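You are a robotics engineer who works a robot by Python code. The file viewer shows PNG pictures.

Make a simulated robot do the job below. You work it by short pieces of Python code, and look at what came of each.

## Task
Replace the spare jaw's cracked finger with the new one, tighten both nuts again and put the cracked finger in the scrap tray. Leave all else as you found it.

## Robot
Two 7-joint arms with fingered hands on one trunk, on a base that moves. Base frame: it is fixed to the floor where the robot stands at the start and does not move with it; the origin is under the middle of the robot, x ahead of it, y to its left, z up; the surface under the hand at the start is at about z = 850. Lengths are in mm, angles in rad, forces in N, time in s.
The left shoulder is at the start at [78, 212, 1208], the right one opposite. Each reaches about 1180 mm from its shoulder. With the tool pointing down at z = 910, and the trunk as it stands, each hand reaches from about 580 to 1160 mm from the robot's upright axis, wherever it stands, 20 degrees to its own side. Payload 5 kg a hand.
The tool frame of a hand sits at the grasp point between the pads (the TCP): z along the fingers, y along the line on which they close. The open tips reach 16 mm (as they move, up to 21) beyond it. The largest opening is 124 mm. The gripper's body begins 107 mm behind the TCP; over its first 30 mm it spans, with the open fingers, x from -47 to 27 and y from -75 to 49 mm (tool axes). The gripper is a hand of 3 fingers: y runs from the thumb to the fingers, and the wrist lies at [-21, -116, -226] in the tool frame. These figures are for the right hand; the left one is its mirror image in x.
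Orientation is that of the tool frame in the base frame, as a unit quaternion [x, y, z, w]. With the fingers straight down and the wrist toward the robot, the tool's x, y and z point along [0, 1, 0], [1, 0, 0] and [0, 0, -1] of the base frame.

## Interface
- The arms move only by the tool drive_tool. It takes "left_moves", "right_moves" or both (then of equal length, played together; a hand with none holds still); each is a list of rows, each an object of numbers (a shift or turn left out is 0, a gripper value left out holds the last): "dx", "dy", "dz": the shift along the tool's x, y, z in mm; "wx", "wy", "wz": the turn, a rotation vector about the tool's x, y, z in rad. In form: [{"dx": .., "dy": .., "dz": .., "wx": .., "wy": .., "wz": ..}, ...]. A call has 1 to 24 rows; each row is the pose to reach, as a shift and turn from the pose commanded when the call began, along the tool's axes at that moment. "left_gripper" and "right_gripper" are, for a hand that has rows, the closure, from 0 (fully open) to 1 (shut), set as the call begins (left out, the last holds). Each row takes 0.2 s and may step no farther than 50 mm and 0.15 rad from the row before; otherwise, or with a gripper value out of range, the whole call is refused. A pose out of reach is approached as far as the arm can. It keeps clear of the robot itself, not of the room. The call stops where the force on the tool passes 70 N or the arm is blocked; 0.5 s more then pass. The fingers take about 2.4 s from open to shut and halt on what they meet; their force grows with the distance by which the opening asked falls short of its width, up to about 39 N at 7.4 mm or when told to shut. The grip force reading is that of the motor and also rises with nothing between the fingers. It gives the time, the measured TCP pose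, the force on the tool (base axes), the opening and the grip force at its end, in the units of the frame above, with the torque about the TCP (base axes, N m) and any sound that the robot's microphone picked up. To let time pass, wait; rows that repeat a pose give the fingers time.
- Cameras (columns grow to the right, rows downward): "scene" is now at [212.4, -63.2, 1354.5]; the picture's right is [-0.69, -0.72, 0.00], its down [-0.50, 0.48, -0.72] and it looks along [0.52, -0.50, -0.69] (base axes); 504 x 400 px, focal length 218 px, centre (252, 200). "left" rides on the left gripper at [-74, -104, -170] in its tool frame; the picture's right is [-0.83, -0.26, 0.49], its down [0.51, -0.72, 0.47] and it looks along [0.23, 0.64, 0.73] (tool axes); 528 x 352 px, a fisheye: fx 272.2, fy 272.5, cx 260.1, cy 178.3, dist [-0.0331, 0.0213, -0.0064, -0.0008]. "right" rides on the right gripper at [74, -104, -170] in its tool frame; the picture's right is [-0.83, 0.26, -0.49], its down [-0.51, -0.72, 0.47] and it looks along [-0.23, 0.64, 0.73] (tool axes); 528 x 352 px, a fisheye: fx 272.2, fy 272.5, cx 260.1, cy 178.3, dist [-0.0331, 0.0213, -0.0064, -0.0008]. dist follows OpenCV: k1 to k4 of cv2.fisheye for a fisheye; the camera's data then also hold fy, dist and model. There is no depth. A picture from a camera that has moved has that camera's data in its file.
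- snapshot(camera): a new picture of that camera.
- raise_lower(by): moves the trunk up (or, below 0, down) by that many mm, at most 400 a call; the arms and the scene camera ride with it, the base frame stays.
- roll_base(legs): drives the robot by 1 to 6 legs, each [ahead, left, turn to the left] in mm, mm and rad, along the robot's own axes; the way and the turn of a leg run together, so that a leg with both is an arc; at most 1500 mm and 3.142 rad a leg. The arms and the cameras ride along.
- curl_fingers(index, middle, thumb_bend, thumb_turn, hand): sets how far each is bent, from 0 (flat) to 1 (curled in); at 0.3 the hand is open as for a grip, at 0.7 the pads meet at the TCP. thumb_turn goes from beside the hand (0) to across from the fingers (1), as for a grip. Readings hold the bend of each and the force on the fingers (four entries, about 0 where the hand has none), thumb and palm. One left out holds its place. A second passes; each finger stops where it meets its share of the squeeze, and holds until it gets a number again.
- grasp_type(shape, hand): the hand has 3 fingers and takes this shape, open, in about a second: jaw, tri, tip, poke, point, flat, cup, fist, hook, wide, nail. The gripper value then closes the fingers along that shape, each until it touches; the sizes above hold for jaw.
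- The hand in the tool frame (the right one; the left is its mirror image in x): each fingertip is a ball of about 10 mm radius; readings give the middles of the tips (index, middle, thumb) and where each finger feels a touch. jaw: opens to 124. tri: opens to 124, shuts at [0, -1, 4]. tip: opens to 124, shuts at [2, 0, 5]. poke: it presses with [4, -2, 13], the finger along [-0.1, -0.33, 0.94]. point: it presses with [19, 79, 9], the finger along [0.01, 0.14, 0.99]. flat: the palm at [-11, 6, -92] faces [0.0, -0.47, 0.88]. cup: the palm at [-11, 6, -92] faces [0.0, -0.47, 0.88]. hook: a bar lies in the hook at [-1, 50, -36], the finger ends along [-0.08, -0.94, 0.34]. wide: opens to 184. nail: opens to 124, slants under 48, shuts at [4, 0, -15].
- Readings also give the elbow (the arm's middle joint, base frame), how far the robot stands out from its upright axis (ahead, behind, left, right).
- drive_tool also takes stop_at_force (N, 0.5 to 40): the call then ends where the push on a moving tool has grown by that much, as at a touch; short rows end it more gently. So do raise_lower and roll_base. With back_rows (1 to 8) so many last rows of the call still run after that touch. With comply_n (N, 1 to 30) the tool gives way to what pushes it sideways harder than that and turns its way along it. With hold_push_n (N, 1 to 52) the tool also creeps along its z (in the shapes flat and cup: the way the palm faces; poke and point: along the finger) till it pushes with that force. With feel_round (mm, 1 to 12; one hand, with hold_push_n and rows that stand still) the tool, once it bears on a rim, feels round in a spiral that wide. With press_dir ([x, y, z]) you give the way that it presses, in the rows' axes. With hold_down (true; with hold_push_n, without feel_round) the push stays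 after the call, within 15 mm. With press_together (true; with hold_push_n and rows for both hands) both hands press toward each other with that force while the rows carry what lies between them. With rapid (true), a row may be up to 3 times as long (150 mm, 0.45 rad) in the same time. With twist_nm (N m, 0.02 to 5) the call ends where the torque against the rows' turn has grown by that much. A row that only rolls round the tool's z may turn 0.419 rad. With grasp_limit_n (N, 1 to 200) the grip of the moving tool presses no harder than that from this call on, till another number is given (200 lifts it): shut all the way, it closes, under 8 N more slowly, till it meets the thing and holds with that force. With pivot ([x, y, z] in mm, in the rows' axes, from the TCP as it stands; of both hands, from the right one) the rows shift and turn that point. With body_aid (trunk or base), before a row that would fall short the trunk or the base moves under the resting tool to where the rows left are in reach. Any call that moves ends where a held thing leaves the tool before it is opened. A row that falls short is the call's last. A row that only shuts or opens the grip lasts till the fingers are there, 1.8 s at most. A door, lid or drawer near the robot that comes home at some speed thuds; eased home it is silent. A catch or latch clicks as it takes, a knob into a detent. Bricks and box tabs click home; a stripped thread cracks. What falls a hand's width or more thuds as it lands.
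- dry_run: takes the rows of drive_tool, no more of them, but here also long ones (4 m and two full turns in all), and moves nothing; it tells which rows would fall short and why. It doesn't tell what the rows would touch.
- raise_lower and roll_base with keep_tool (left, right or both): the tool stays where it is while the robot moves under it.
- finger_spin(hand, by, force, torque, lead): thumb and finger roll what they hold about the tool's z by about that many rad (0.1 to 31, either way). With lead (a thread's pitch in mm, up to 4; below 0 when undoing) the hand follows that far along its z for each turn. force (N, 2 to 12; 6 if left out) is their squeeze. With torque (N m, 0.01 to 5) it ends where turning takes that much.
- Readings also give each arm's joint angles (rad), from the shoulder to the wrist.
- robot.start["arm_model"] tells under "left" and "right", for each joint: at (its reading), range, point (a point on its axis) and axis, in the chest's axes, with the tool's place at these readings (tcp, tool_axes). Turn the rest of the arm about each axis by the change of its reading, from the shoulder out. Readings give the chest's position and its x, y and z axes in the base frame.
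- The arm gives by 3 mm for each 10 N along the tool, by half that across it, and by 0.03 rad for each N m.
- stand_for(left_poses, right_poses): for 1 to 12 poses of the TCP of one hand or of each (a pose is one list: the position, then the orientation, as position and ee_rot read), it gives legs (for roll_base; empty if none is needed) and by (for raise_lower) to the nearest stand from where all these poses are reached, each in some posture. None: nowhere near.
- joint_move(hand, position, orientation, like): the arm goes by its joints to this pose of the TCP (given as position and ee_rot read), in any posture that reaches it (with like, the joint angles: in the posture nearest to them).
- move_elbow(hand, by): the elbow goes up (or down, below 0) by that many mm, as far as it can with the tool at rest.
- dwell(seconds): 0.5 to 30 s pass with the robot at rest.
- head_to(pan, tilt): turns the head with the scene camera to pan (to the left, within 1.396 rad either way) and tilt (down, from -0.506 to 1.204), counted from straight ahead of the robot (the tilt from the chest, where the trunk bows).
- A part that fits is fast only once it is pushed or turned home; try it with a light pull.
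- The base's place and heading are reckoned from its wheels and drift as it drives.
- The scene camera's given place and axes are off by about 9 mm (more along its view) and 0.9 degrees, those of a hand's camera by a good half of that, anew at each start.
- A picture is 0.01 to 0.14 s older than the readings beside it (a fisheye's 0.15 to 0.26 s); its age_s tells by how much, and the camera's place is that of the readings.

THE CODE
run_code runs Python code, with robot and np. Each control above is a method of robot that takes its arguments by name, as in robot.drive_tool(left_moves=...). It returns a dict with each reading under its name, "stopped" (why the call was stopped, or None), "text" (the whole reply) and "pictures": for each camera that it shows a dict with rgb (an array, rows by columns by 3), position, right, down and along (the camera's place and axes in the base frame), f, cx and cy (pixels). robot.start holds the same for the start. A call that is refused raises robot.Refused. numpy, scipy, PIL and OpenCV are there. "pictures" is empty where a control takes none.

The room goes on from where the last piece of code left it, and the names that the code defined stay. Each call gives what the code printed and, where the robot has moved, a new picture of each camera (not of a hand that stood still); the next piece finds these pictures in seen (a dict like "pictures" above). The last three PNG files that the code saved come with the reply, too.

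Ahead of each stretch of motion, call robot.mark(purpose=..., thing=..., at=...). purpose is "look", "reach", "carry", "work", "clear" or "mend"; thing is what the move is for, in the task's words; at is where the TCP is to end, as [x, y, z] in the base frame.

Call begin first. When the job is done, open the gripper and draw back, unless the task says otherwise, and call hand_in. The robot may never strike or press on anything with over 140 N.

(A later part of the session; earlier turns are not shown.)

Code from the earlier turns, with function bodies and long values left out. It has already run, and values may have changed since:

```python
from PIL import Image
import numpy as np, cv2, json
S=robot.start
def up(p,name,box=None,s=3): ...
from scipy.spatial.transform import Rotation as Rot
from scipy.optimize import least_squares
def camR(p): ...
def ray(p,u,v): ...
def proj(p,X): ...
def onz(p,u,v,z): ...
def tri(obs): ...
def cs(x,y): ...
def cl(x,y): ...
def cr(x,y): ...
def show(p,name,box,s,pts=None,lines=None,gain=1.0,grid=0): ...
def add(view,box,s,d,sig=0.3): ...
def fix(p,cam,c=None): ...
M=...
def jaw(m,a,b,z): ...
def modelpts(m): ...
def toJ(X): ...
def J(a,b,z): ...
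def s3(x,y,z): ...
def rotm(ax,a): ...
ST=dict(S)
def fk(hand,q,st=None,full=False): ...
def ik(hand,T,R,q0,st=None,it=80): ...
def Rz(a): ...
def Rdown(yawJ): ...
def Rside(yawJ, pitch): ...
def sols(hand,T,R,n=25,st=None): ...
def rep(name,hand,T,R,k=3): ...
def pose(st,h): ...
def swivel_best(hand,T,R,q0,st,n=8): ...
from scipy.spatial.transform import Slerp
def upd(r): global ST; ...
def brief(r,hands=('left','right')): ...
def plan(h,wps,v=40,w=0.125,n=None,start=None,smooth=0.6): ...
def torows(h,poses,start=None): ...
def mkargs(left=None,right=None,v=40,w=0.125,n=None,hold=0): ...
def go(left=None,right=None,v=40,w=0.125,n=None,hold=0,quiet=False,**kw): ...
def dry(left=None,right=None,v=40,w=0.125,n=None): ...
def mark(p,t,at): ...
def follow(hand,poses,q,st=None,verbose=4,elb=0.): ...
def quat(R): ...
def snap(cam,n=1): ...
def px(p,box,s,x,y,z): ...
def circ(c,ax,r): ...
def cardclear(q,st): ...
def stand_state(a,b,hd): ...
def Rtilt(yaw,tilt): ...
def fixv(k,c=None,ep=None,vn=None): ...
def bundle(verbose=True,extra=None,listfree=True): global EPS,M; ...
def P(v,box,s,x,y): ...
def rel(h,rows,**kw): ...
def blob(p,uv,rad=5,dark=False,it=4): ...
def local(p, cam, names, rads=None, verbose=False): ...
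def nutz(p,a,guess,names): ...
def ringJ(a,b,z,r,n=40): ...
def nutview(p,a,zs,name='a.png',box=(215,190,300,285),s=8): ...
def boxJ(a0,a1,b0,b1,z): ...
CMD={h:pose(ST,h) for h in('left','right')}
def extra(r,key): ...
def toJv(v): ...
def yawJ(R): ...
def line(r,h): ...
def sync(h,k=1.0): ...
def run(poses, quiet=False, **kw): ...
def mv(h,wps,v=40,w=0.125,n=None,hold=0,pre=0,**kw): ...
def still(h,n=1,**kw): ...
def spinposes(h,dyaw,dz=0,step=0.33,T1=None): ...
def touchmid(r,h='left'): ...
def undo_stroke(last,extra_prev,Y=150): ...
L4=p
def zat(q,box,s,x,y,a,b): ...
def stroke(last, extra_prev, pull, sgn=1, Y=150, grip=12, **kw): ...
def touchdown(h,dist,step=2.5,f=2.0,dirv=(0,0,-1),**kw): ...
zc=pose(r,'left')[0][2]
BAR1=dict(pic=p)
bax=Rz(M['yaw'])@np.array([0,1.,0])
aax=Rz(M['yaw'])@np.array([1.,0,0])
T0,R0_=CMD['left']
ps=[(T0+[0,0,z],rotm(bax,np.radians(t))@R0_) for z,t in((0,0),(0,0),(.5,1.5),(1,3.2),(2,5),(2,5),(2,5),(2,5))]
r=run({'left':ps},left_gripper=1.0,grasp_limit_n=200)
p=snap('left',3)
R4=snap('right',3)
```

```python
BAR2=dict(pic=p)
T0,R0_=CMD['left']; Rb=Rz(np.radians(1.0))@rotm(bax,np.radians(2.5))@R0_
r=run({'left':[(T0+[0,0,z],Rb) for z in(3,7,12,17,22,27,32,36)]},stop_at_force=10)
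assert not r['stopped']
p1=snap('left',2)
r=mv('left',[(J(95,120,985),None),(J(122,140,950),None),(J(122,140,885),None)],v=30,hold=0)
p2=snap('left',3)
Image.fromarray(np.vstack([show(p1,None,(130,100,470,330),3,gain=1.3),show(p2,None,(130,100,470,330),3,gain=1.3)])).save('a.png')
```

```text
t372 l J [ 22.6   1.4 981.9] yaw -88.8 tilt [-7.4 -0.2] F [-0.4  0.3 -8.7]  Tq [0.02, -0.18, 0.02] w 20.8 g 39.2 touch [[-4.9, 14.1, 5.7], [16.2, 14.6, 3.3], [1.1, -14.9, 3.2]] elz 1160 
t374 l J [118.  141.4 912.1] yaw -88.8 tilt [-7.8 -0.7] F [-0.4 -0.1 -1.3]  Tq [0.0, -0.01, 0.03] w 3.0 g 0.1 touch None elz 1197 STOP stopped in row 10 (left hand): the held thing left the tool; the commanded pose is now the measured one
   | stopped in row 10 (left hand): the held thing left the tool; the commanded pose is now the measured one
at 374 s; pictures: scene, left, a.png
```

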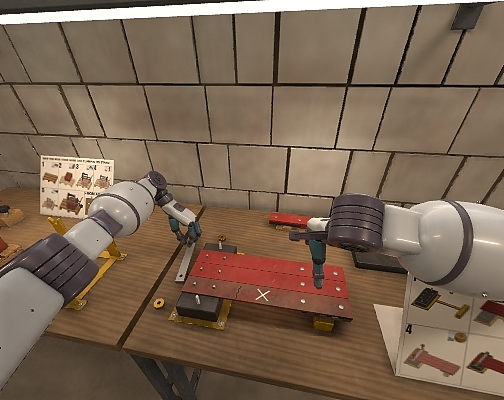

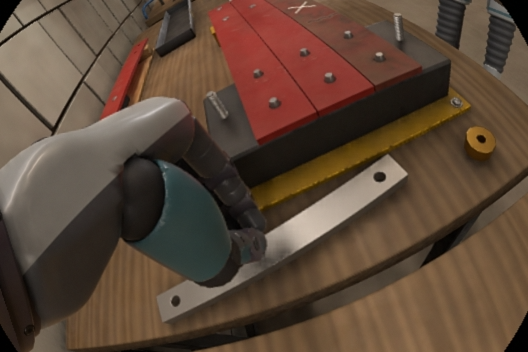

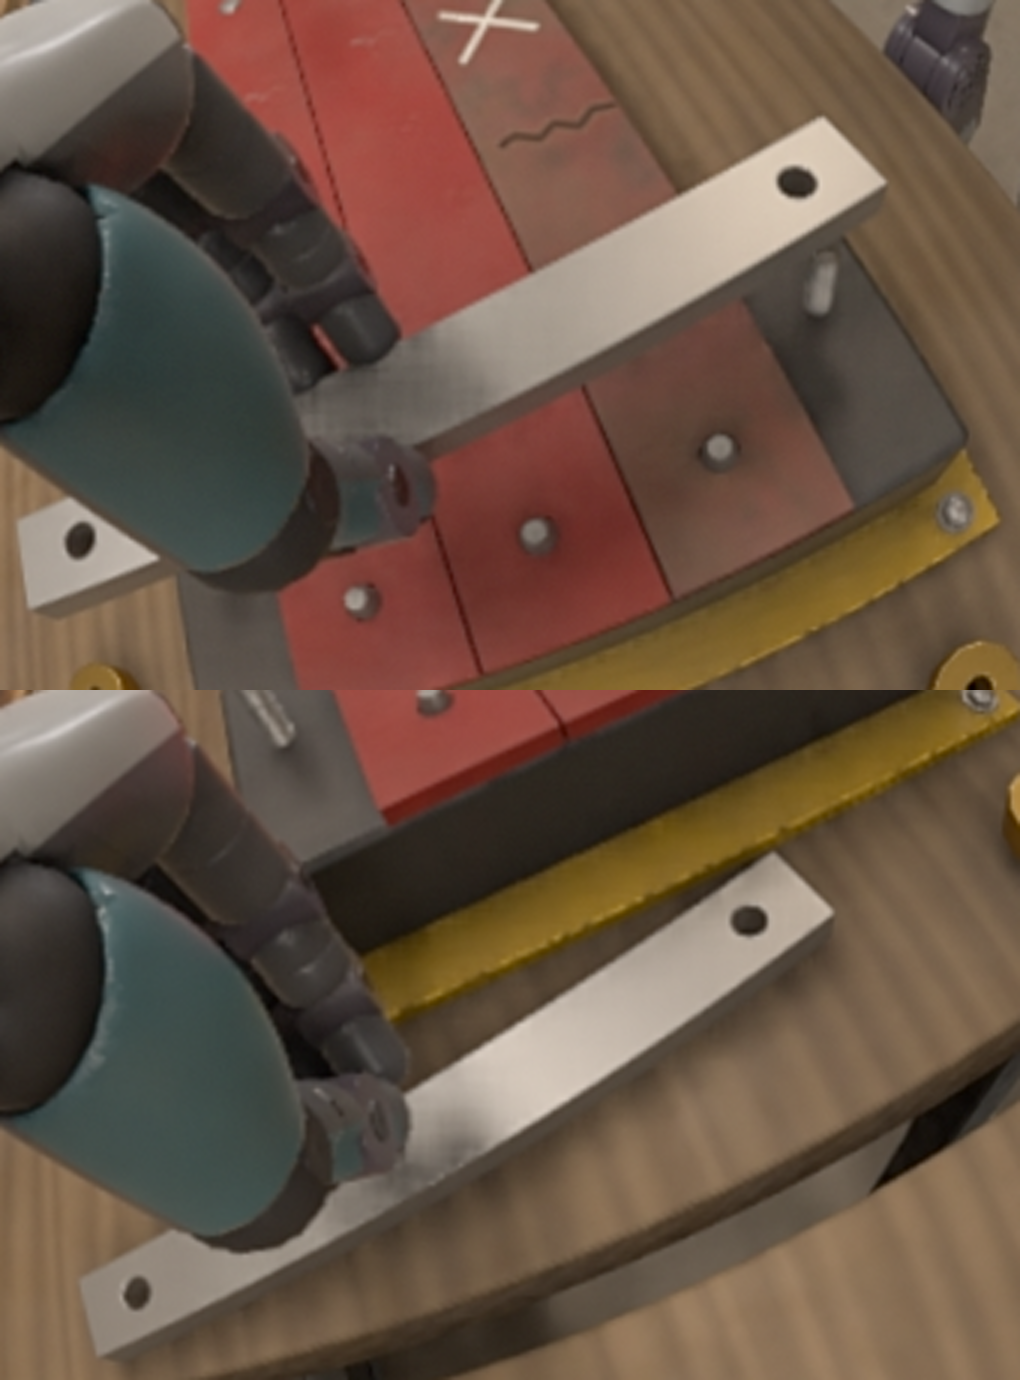

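```python
print([l for l in r['text'].split('\n') if not l.startswith(('left_','right_'))])
sync('left')
L10=p2; q=fix(L10,'left'); B=(130,100)
hn=px(q,B,3,748,920-690,865); hf=px(q,B,3,136,1293-690,865); print(hn,hf,np.linalg.norm(hn-hf),np.degrees(np.arctan2(*(hf-hn)[[1,0]])))
pts=modelpts(M)
show(L10,'a.png',(140,0,528,352),3.5 if False else 3,pts=proj(q,list(pts.values())+[J(-110,138,873)]),gain=1.3)
scx=snap('scene',3); show(scx,'b.png',(130,210,370,350),6,gain=1.2)
```

```text
['t: 374.3', "left joints allow a turn about the tool's z of: [0.175, -4.014]", 'trunk travel left (down, up): [-545.0, 19.0]', 'robot x, y, heading: [-6.2, -268.4, -0.089]', 'stands out: [936.0, 260.0, 446.0, 691.0]', 'chest position: [-2.3, -265.5, 1365.8]', 'chest axes: [[0.9774, -0.0842, -0.1937], [0.0857, 0.9963, -0.0004], [0.193, -0.0162, 0.9811]]', 'head pan, tilt: [-0.079, 0.6]', 'stopped in row 10 (left hand): the held thing left the tool; the commanded pose is now the measured one']
[ -3.1 115.1 865. ] [230.7 153.4 865. ] 236.91376818452014 9.304844612110061
at 374 s; pictures: a.png, b.png
```

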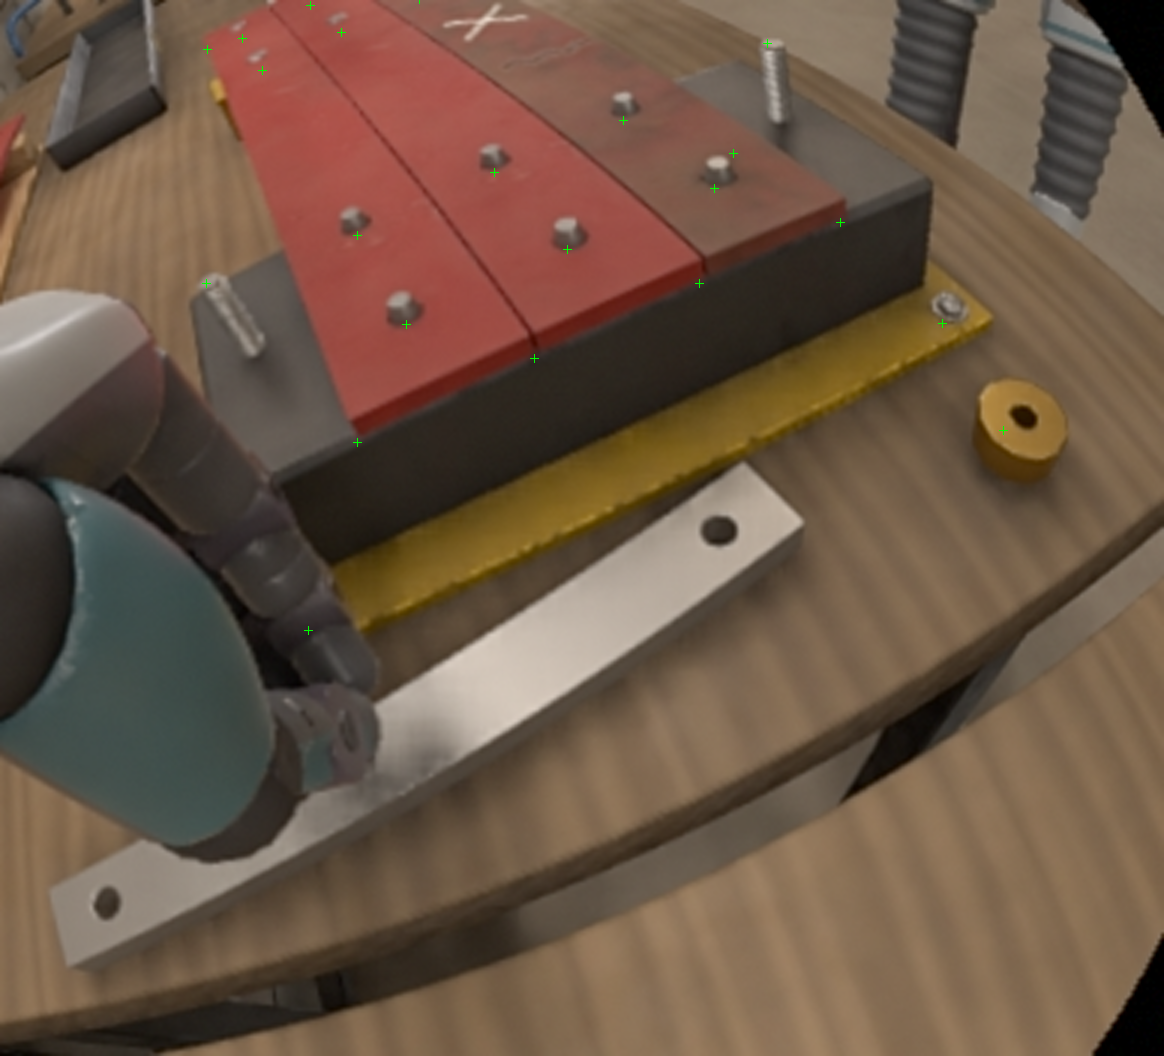

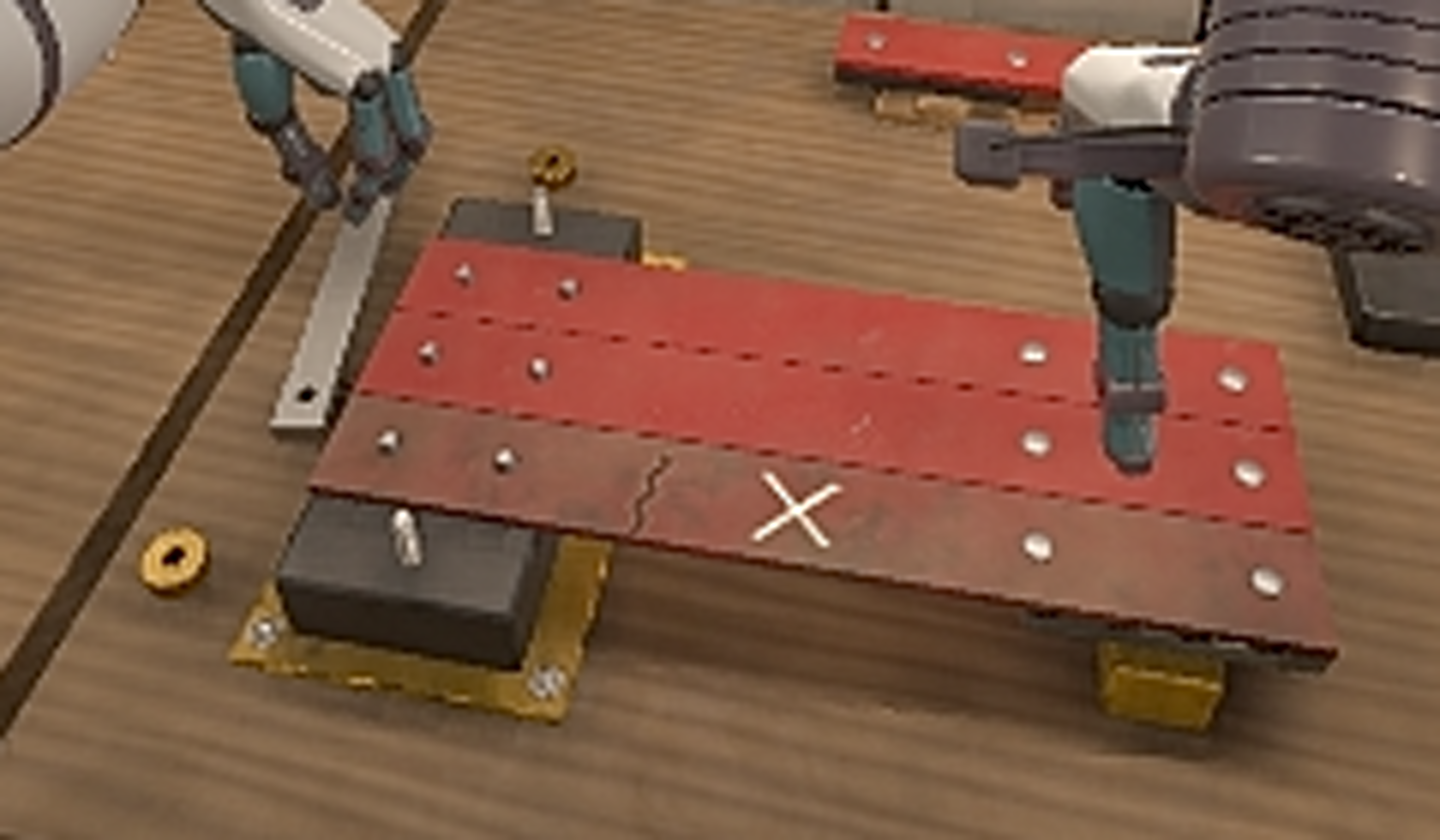

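```python
r=upd(robot.snapshot(camera='left')); line(r,'left')
L10=snap('left',3); print(L10['position'],p2['position']); q=fix(L10,'left')
show(L10,'a.png',(140,0,528,352),3,pts=proj(q,list(pts.values())+[J(-110,138,873)]),gain=1.3)
```

```text
Traceback (most recent call last):
  File "code49", line 2, in <module>
    r=upd(robot.snapshot(camera='left')); line(r,'left')
                                          ~~~~^^^^^^^^^^
  File "code33", line 9, in line
    T,R=pose(r,h); mf=r.get(h+'_mean force')
        ~~~~^^^^^
  File "code8", line 2, in pose
    def pose(st,h): return np.array(st[h+'_position'],float),Rot.from_quat(st[h+'_ee_rot']).as_matrix()
                                    ~~^^^^^^^^^^^^^^^
KeyError: 'left_position'
at 374 s; pictures: none, as the robot has not moved
```

```python
print(r.keys(), r['text'][:300])
r=upd(robot.dwell(seconds=0.5)); line(r,'left'); sync('left')
L10=snap('left',3); print(L10['position'],p2['position']); q=fix(L10,'left')
show(L10,'a.png',(140,0,528,352),3,pts=proj(q,list(pts.values())+[J(-110,138,873)]),gain=1.3)
```

```text
dict_keys(['stopped', 'text', 'taken', 'pictures']) taken
t375 l J [119.5 140.3 910.8] yaw -88.8 tilt [-7.9 -0.8] F [-0.7 -0.4 -0.5] mF [-0.09, -0.21, -0.22] Tq [0.0, 0.02, 0.02] w 0.1 g 39.3 touch None elz 1197 
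[ 808.7  -15.9 1089.8] [ 807.4  -14.2 1089.4]
at 375 s; pictures: scene, a.png
```

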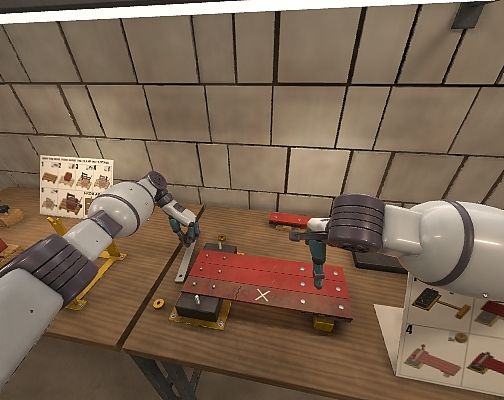

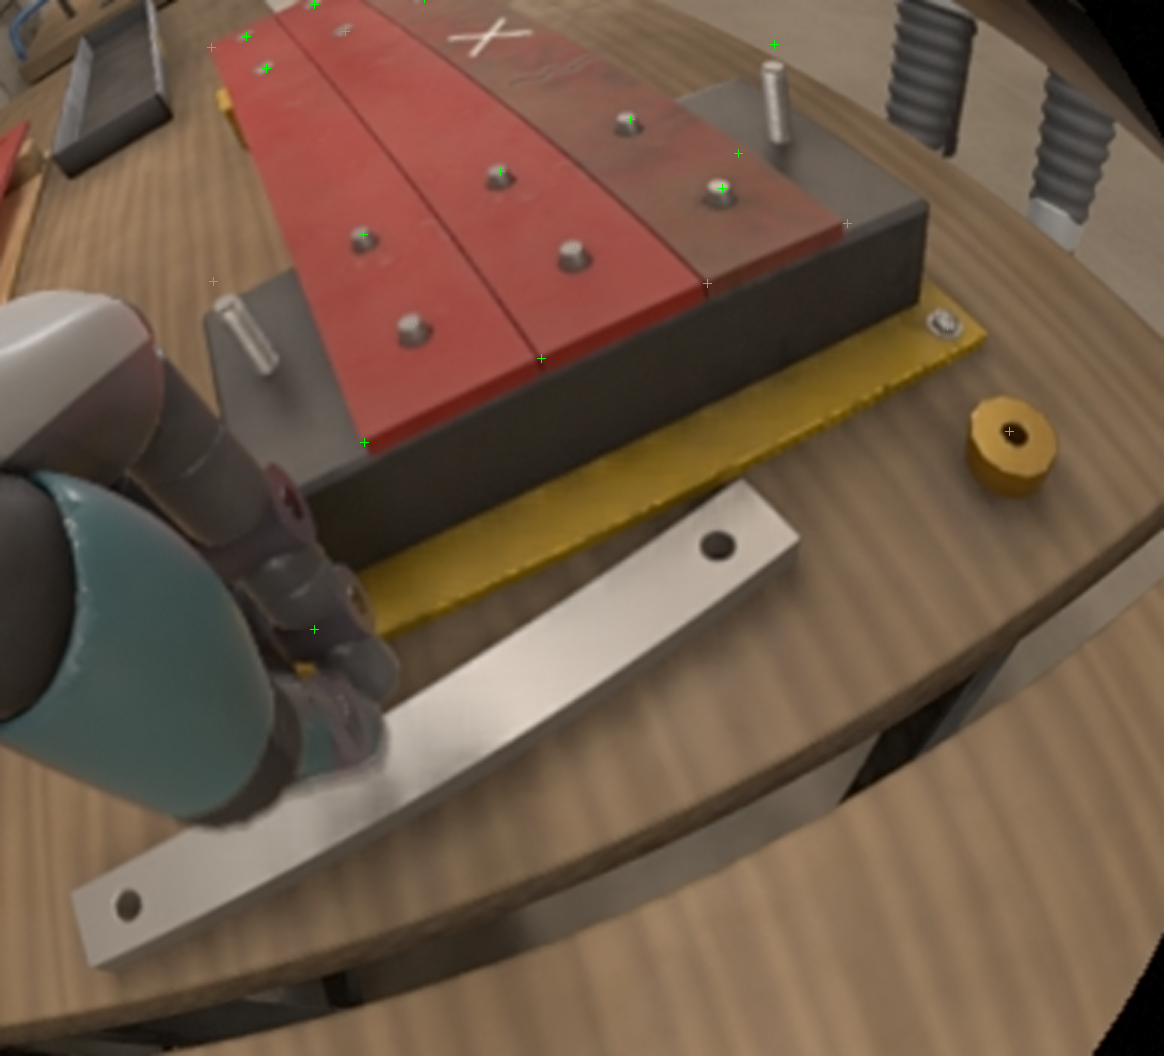

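```python
q=fix(L10,'left'); B=(140,0)
hn=px(q,B,3,717,545,865); hf=px(q,B,3,128,905,865); print('bar holes',hn,hf,np.linalg.norm(hn-hf),np.degrees(np.arctan2(*(hf-hn)[[1,0]])))
CAMT={h:None for h in('left','right')}
def tool_of(p,h):
    # tool pose that belongs to a hand picture
    T0,R0_=pose(S,h); p0=S['pictures'][h]; Rc=R0_.T@camR(p0); tc=R0_.T@(p0['position']-T0)
    U_,_,Vt=np.linalg.svd(camR(p)@Rc.T); R=U_@Vt
    return p['position']-R@tc,R
def pnp(p,h,model,uv,x0=None):
    q=fix(p,h); model=np.array(model,float)
    def W(x): return (Rz(M['yaw'])@(Rot.from_rotvec(x[3:]).as_matrix()@model.T)).T+J(*x[:3])
    s=least_squares(lambda x:(proj(q,W(x))-uv).ravel(),x0,x_scale=[1,1,1,.01,.01,.01])
    return s.x,np.abs(s.fun).max()
mdl=[(-135,-15,0),(-135,15,0),(135,15,0),(135,-15,0)]
def U(box,s,l): return np.array([[box[0]+x/s-.5,box[1]+y/s-.5] for x,y in l])
for nme,p,uv in(('BAR1',BAR1['pic'],U((140,100),4,[(1111,122),(1199,224),(44,785),(28,673)])),('BAR2',BAR2['pic'],U((140,100),4,[(1112,146),(1196,243),(33,779),(17,663)])),('p1',p1,U((130,100),3,[(823,116),(886,183),(31,609),(17,519)]))):
    x,e=pnp(p,'left',mdl,uv,[0,0,945,0,0,0]); T,R=tool_of(p,'left')
    Rb_=Rz(M['yaw'])@Rot.from_rotvec(x[3:]).as_matrix()
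    print(nme,x[:3],np.degrees(x[3:]),'err %.1f'%e,'TCP in bar frame',Rb_.T@(T-J(*x[:3])),'tool z in bar',np.round(Rb_.T@R[:,2],3).tolist())
```

```text
bar holes [  1.7 118.5 865. ] [223.4 155.8 865. ] 224.8006110813863 9.544157624436217
BAR1 [ -0.9  -1.2 938.9] [-2.  -5.8  0.3] err 0.6 TCP in bar frame [23.4  0.4  1.7] tool z in bar [-0.104, 0.034, -0.994]
BAR2 [ -4.2  -1.  940.3] [-1.5 -5.2  1. ] err 0.5 TCP in bar frame [27.2  0.7  2. ] tool z in bar [-0.177, 0.03, -0.984]
p1 [  2.4  -0.3 978.2] [-0.9 -5.6  6. ] err 0.2 TCP in bar frame [21.2  0.4  1.9] tool z in bar [-0.228, 0.034, -0.973]
at 375 s; pictures: none, as the robot has not moved
```

```python
scq=fix(scx,'scene'); B=(130,210)
print('support',px(scq,B,6,1102,720,852),px(scq,B,6,1212,732,852))
Lq=fixv('L1'); Rq=fixv('R0')
for n,o in {'sup top R':[(Rq,865/4-.5,955/4-.5),(scq,130+1222/6-.5,210+682/6-.5)],'sup bot R':[(Rq,810/4-.5,1006/4-.5),(scq,130+1212/6-.5,210+732/6-.5)],'sup bot L':[(Rq,710/4-.5,905/4-.5),(scq,130+1102/6-.5,210+720/6-.5)],'pad L':[(Rq,678/4-.5,735/4-.5),(scq,130+1025/6-.5,210+625/6-.5)],'pad R':[(Rq,985/4-.5,1050/4-.5),(scq,130+1325/6-.5,210+672/6-.5)]}.items():
    X,e=tri(o); print(n,toJ(X),e)
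Rs=Rside(-20,6); PIN=J(-62.5,-143.5,916)
pre=PIN-Rs[:,2]*62; pre[2]=918
R_=CMD['left'][1]; sl=Slerp([0,1],Rot.from_matrix([R_,Rs]))
W=[(J(105,135,1005),sl(.08).as_matrix()),(J(-165,0,1020),sl(.8).as_matrix()),(J(-160,-108,945),Rs),(pre,Rs)]
ps=plan('left',W,v=42,w=.135,start=CMD['left']); print(len(ps))
qs=follow('left',ps+[(PIN,Rs)],ST['left_joint angles'],None,3)
print(robot.dry_run(left_moves=torows('left',ps[:23]+[(PIN,Rs)],CMD['left']))['text'][:600])
```

```text
support [-103.7 -345.3  852. ] [-100.3 -397.6  852. ]
sup top R [ -93.2 -394.8  893.5] [array([-2. ,  2.6]), array([-0.2, -1.7])]
sup bot R [-101.4 -395.6  858.1] [array([-0.6,  1.3]), array([-0.3, -0.8])]
sup bot L [ -96.6 -346.3  843.1] [array([-0.8,  1.4]), array([-0.2, -0.9])]
pad L [ -87.6 -303.1  898. ] [array([-0.4,  0.5]), array([-0. , -0.3])]
pad R [ -82.6 -443.8  892. ] [array([-0.5,  0.8]), array([-0.1, -0.5])]
22
0 True [1.36, 0.37, -1.02, 0.65, 1.68, -1.64, -1.6] mg 0.36 [-269.6  193.8 1198.4]
3 True [1.41, 0.58, -1.14, 1.14, 1.73, -1.58, -1.53] mg 0.43 [-323.3  273.3 1227.8]
6 True [1.39, 0.77, -1.24, 1.6, 1.61, -1.41, -1.58] mg 0.59 [-388.9  329.8 1238. ]
9 True [1.38, 0.91, -1.31, 1.96, 1.39, -1.29, -1.64] mg 0.55 [-445.   364.2 1247. ]
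12 True [1.33, 1.02, -1.37, 2.26, 1.09, -1.2, -1.72] mg 0.25 [-497.8  385.8 1248.6]
15 True [1.22, 1.12, -1.44, 2.49, 0.71, -1.13, -1.83] mg 0.02 [-551.3  398.2 1241.1]
18 True [1.04, 0.99, -1.56, 2.46, 0.2, -1.08, -1.95] mg 0.05 [-533.2  367.9 1168.1]
21 True [0.98, 0.86, -1.57, 2.3, 0.07, -1.01, -2.02] mg 0.21 [-499.8  332.7 1121.8]
22 True [1.04, 0.76, -1.55, 2.19, 0.15, -1.0, -2.05] mg 0.32 [-453.8  307.2 1114.2]
left hand would fall short: row 17 (row 17: joint 4 at its end (1 is at the shoulder); short by 5.0 mm and 0.017 rad; another posture of the arm reaches the last pose; with body_aid the robot looks for a place from which the rows are in reach)
left fingertips at the last pose, as now bent (base frame): [[566.0, -329.0, 910.0], [548.0, -350.0, 913.0], [557.0, -337.0, 916.0]]
at 377 s; pictures: scene
```

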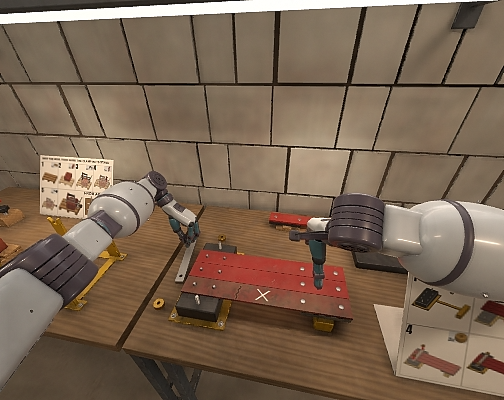

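```python
W=[(J(105,135,1005),sl(.08).as_matrix()),(J(-105,-55,1015),sl(.85).as_matrix()),(J(-122,-118,955),Rs),(pre,Rs)]
ps=plan('left',W,v=40,w=.13,start=CMD['left']); print(len(ps),toJ(pre))
t=robot.dry_run(left_moves=torows('left',ps+[(PIN,Rs)],CMD['left']))['text']; print(t[:300])
if t.startswith('every row'):
    mark('reach','cracked finger',PIN)
    r=run({'left':ps},left_gripper=0.75); print(r['left_fingertips'],np.round(r['left_joint angles'],2).tolist())
    L11=snap('left',3); R5=snap('right',3); scx=snap('scene',3)
    pts=modelpts(M); T,R=pose(ST,'left')
    show(L11,'a.png',(100,60,528,352),3,pts=proj(fix(L11,'left'),list(pts.values())+[T+R@t for t in ST['left_fingertips']]),gain=1.3)
    show(scx,'b.png',(130,240,330,380),7,gain=1.2)
```

```text
22 [-120.4 -122.4  918. ]
every row is in reach
left fingertips at the last pose, as now bent (base frame): [[563.0, -332.0, 908.0], [548.0, -350.0, 913.0], [555.0, -339.0, 917.0]]
t384 l J [-121.  -123.5  918.7] yaw 158.5 tilt [ 53.6 -19.4] F [0.1 0.1 0. ]  Tq [-0.02, -0.02, -0.01] w 29.7 g 0.0 touch None elz 1101 
[[-9.4, 25.2, 5.3], [14.5, 25.4, 5.2], [0.0, -25.5, 3.9]] [0.88, 0.85, -1.46, 2.31, 0.08, -1.03, -2.1]
at 384 s; pictures: scene, left, a.png, b.png
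```

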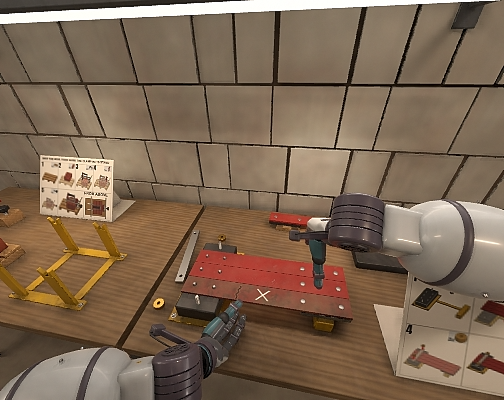

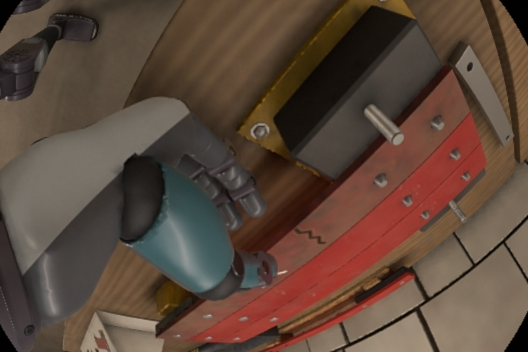

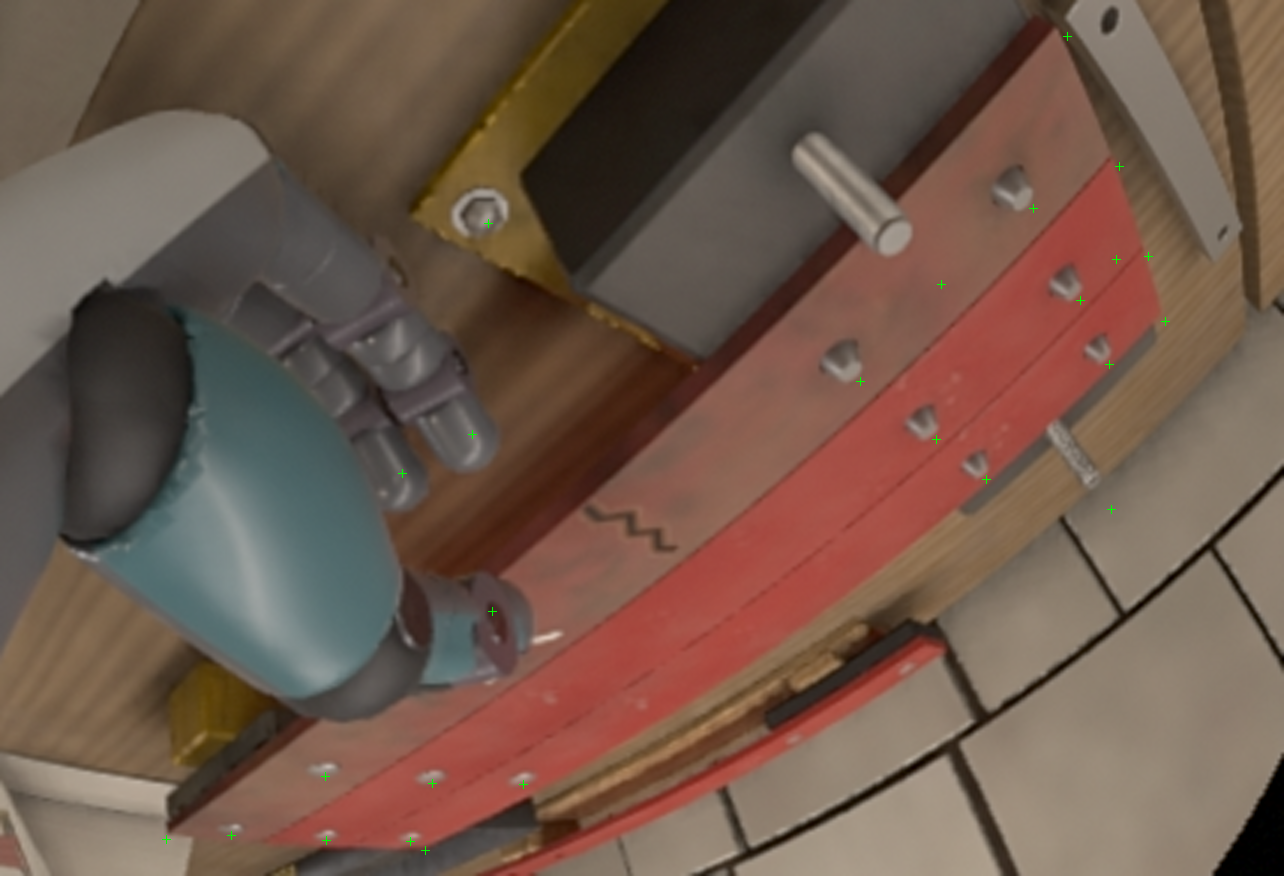

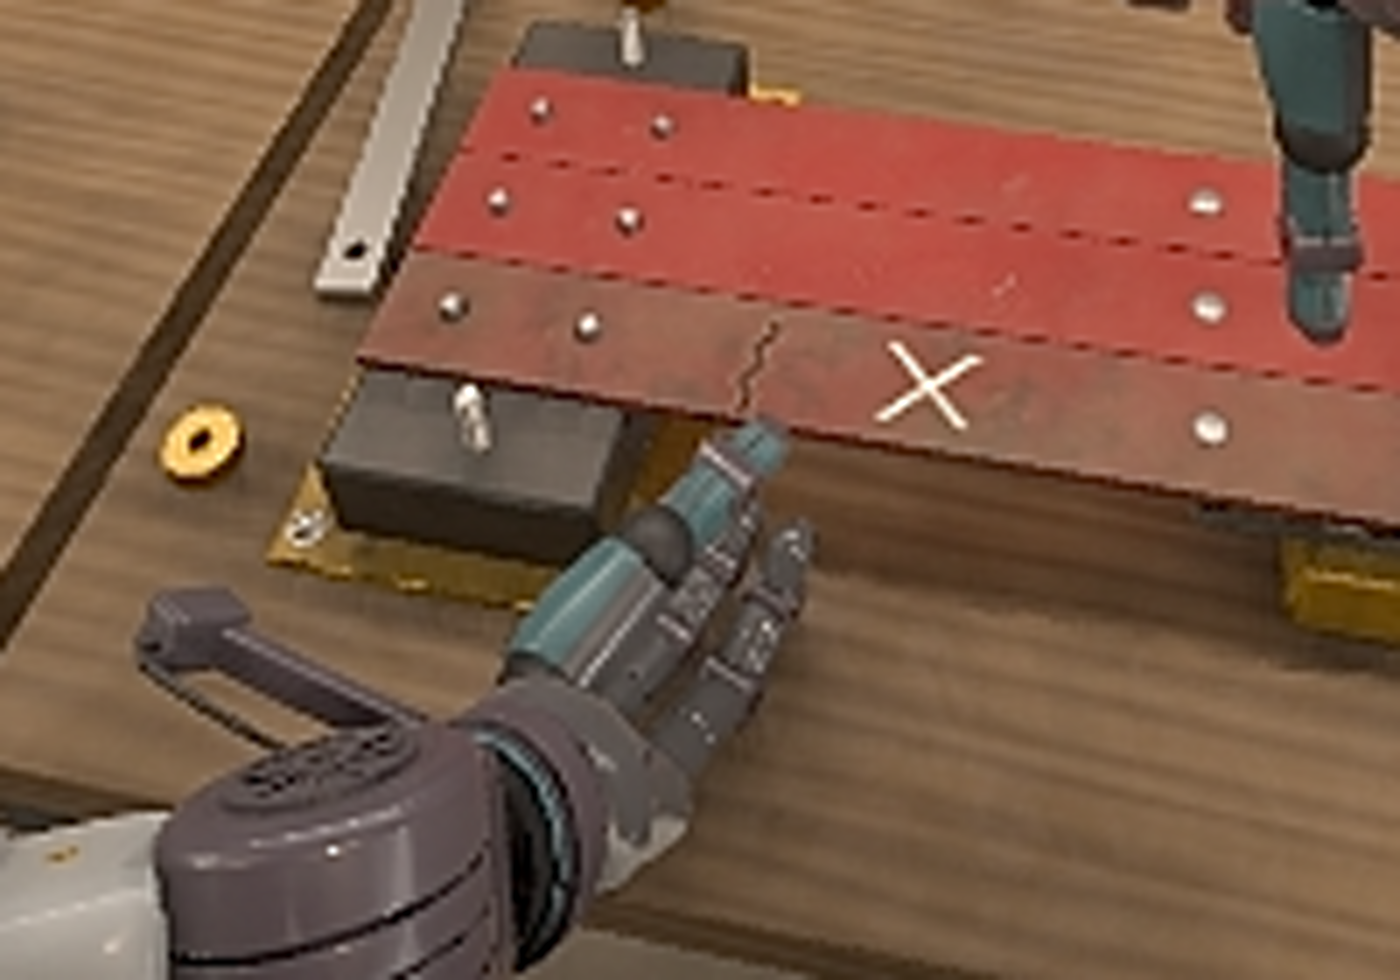

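```python
r=mv('left',[(PIN,Rs)],n=8,hold=1,stop_at_force=5)
assert not r['stopped']
L12=snap('left',3)
r=still('left',left_gripper=1.0,grasp_limit_n=25); print(r['left_finger forces'],r['left_fingertips'])
T,R=pose(r,'left'); print([toJ(T+R@np.array(v)) for v in eval(extra(r,'left_touch').replace('-,','[0,0,0],'))])
L13=snap('left',3)
show(L13,'a.png',(100,60,528,352),3,pts=proj(fix(L13,'left'),list(pts.values())),gain=1.3)
```

```text
t388 l J [ -63.1 -143.3  917.1] yaw 158.2 tilt [ 53.6 -19.3] F [-0.   0.3  0.5]  Tq [-0.04, 0.02, 0.02] w 29.7 g 0.0 touch None elz 1092 
t390 l J [ -62.2 -143.4  916.8] yaw 158.5 tilt [ 53.5 -19.4] F [ 0.8  2.6 -1.4] mF [-0.04, 0.14, -0.2] Tq [0.04, 0.06, -0.02] w 4.0 g 24.9 touch [[-8.7, 5.3, 5.1], [15.9, 5.7, 3.7], [-0.2, -2.5, 3.2]] elz 1092 
[16.9, 9.3, 0.0, 0.0, 18.4, 0.0] [[-8.0, 12.2, 5.1], [16.6, 13.1, 4.0], [-0.2, -10.6, 3.0]]
[array([ -55. , -136.7,  911. ]), array([ -64.7, -159.4,  910.7]), array([ -58.9, -144.4,  918.9])]
at 390 s; pictures: scene, left, a.png
```

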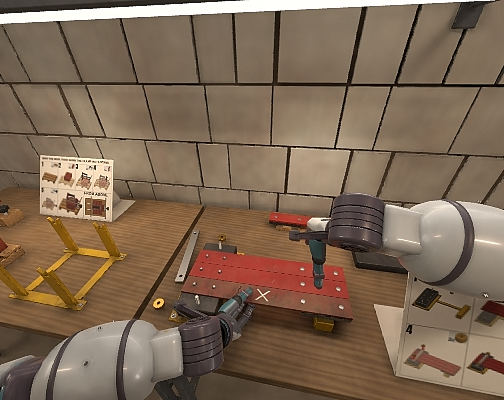

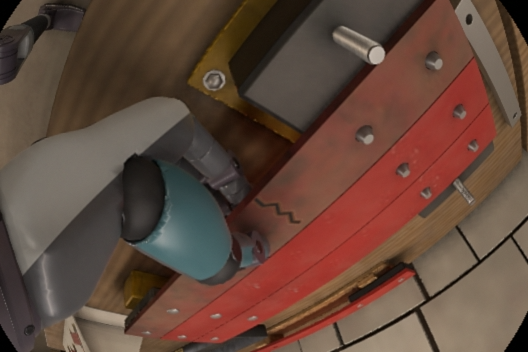

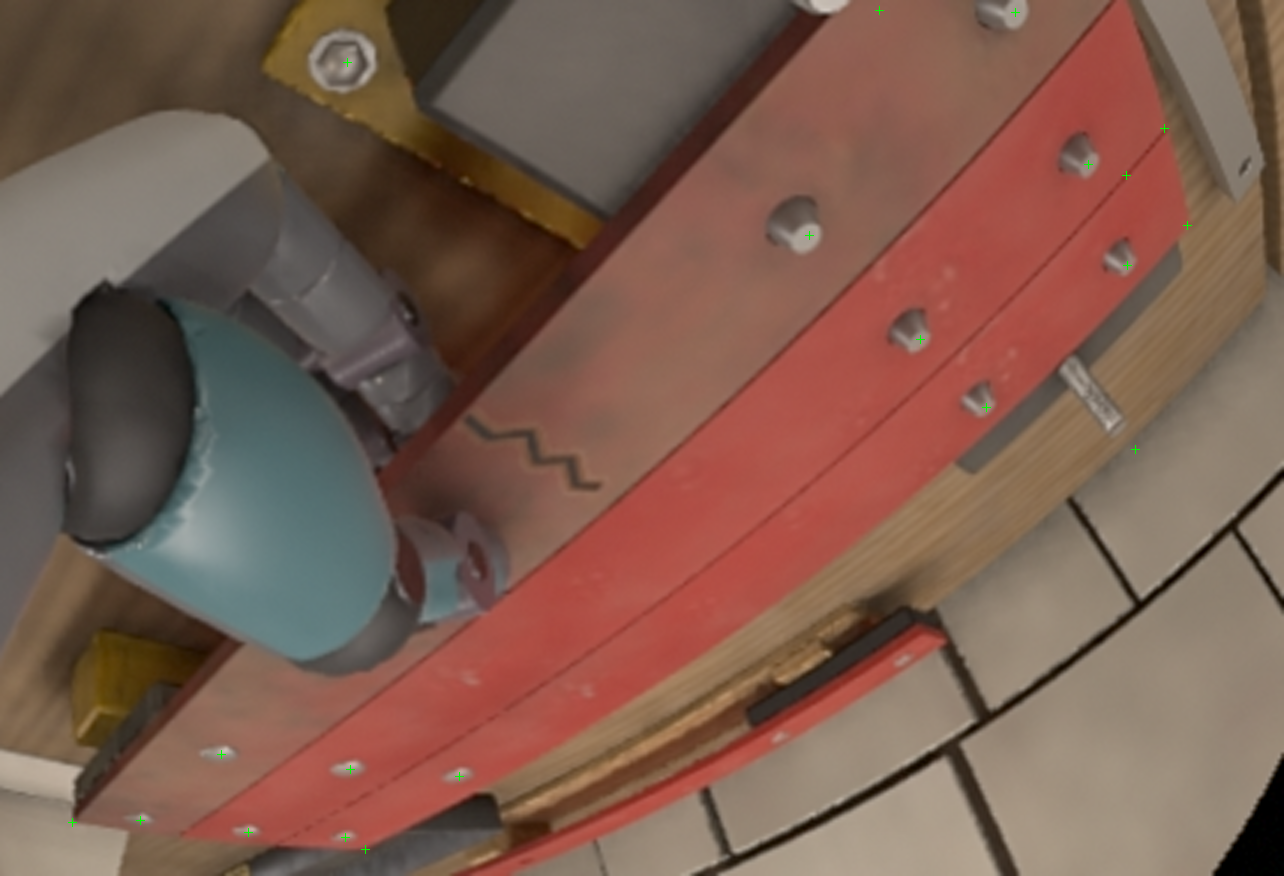

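```python
PIV=J(-59,-396,897); PIN0=CMD['left']
def tipped(deg,base=None,da=0):
    T0,R0_=base or PIN0; Q=rotm(aax,np.radians(deg)); return (PIV+Q@(T0-PIV)+aax*da,Q@R0_)
mark('carry','cracked finger',tipped(9)[0])
r=run({'left':[tipped(d) for d in(0.2,.6,1.1,1.7,2.3,2.9,3.5,4,4,4,4)]},stop_at_force=25); print(r['left_finger forces'],r['left_fingertips'])
L14=snap('left',3); R5=snap('right',3)
show(L14,'a.png',(100,0,528,352),3,gain=1.3); show(R5,'b.png',(0,40,310,340),4,gain=1.2)
```

```text
t393 l J [ -61.1 -144.2  932.3] yaw 133.5 tilt [ 53.6 -18.9] F [ 0.6  3.2 -9.4] mF [0.06, 2.03, -10.52] Tq [0.07, 0.05, -0.01] w 3.3 g 24.5 touch [[-7.3, 7.4, 4.5], [16.4, 7.0, 4.7], [0.3, -0.9, 2.5]] elz 1098 
[18.2, 10.9, 0.1, 0.1, 18.7, 0.0] [[-7.0, 13.4, 5.4], [16.6, 13.1, 4.0], [1.9, -9.3, 2.8]]
at 393 s; pictures: scene, left, a.png, b.png
```

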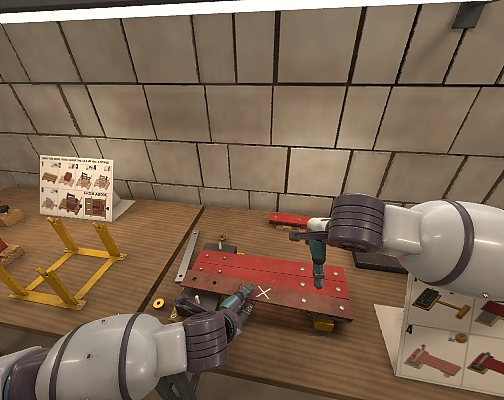

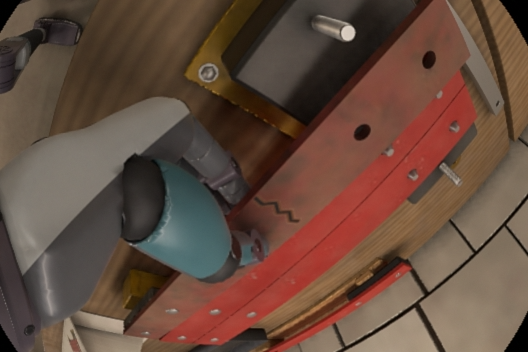

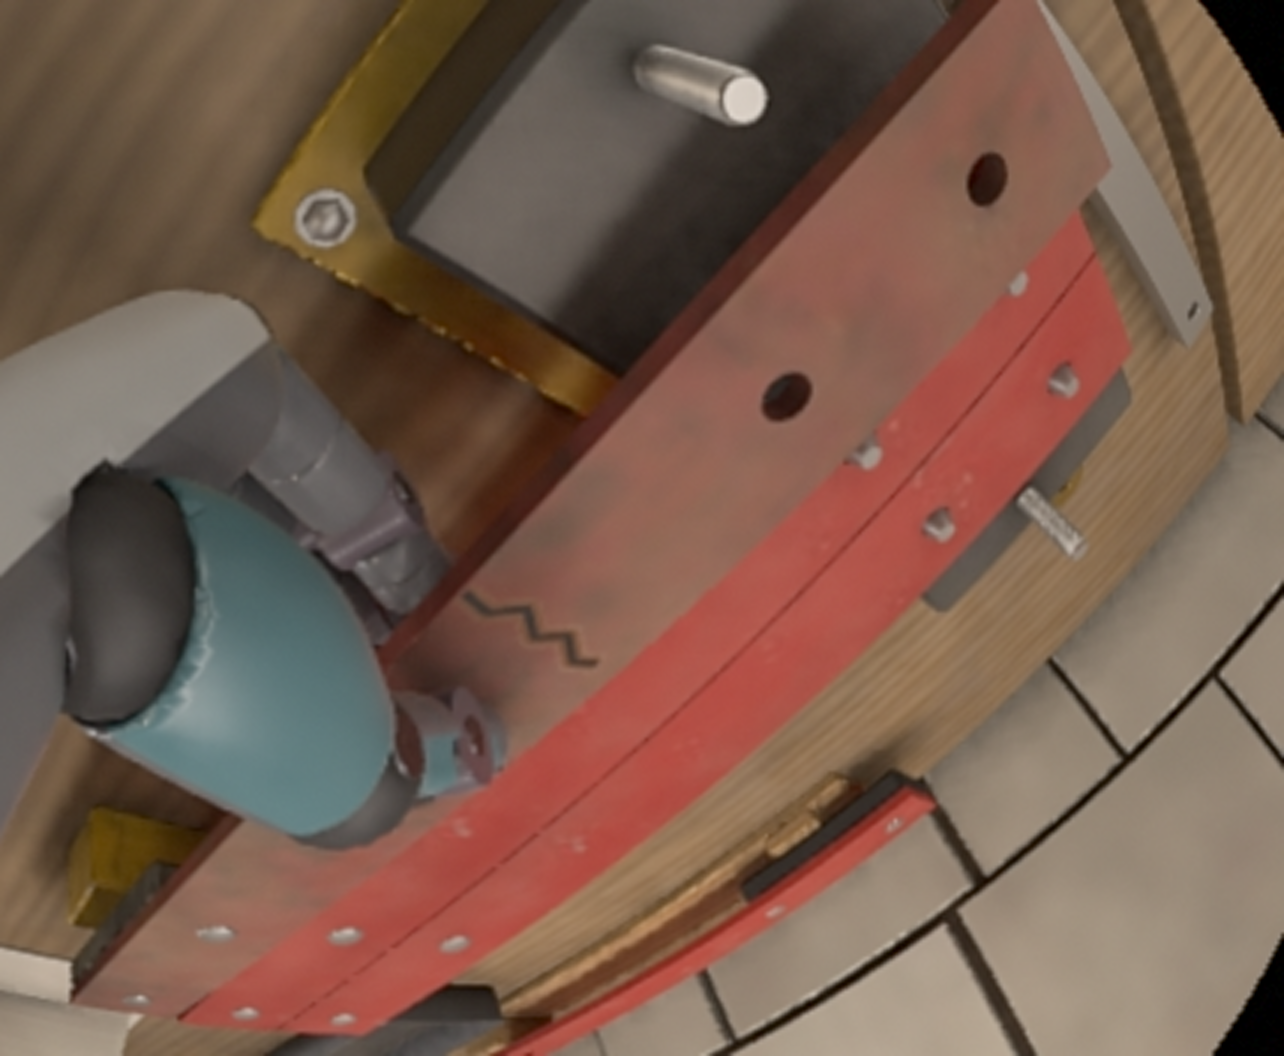

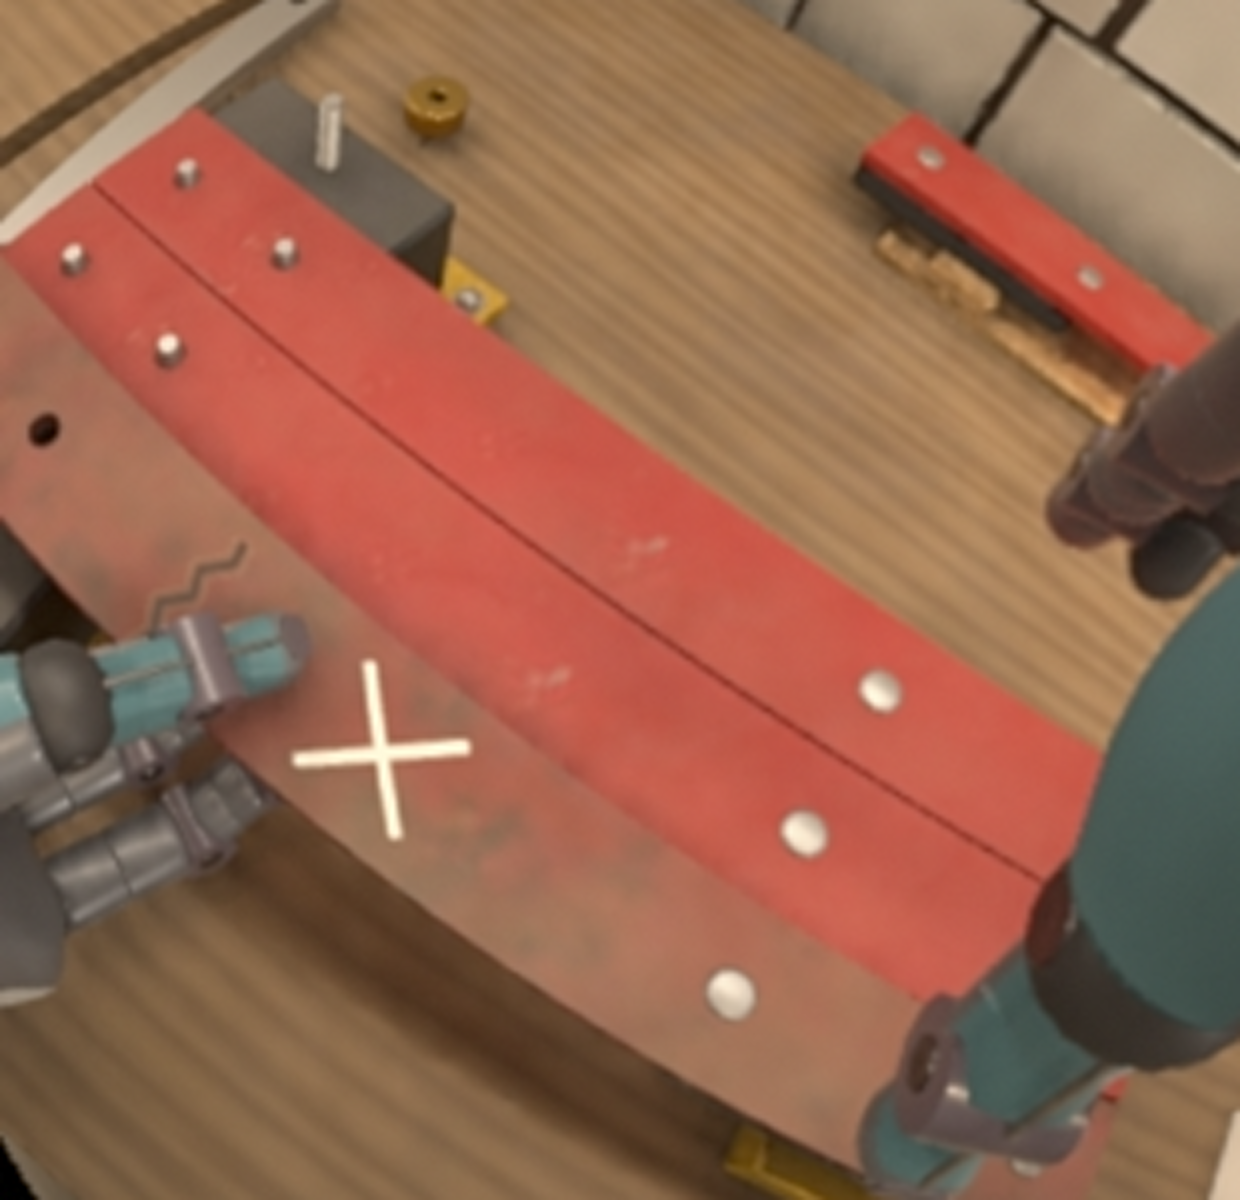

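```python
def lineJ(p0,p1,n=20): return [J(*(np.array(p0)+(np.array(p1)-np.array(p0))*t)) for t in np.linspace(0,1,n)]
q=fixv('L4'); e=-1.5*M['w']+.2
show(L4,'a.png',(290,0,510,140),6,gain=1.9,lines=[proj(q,lineJ((e,66,z),(e,20,z))) for z in(919.1,913.1,911.1)]+[proj(q,lineJ((e,-60,z),(e,-90,z))) for z in(919.1,913.1,911.1)])
q=fix(L13,'left')
show(L13,'b.png',(115,265,215,352),12,gain=1.9,lines=[proj(q,lineJ((e,-400,z),(e,-440.5,z))) for z in(919.1,911.1,897)])
show(L14,'c.png',(230,245,430,352),7,gain=1.7)
```

```text
at 393 s; pictures: a.png, b.png, c.png
```

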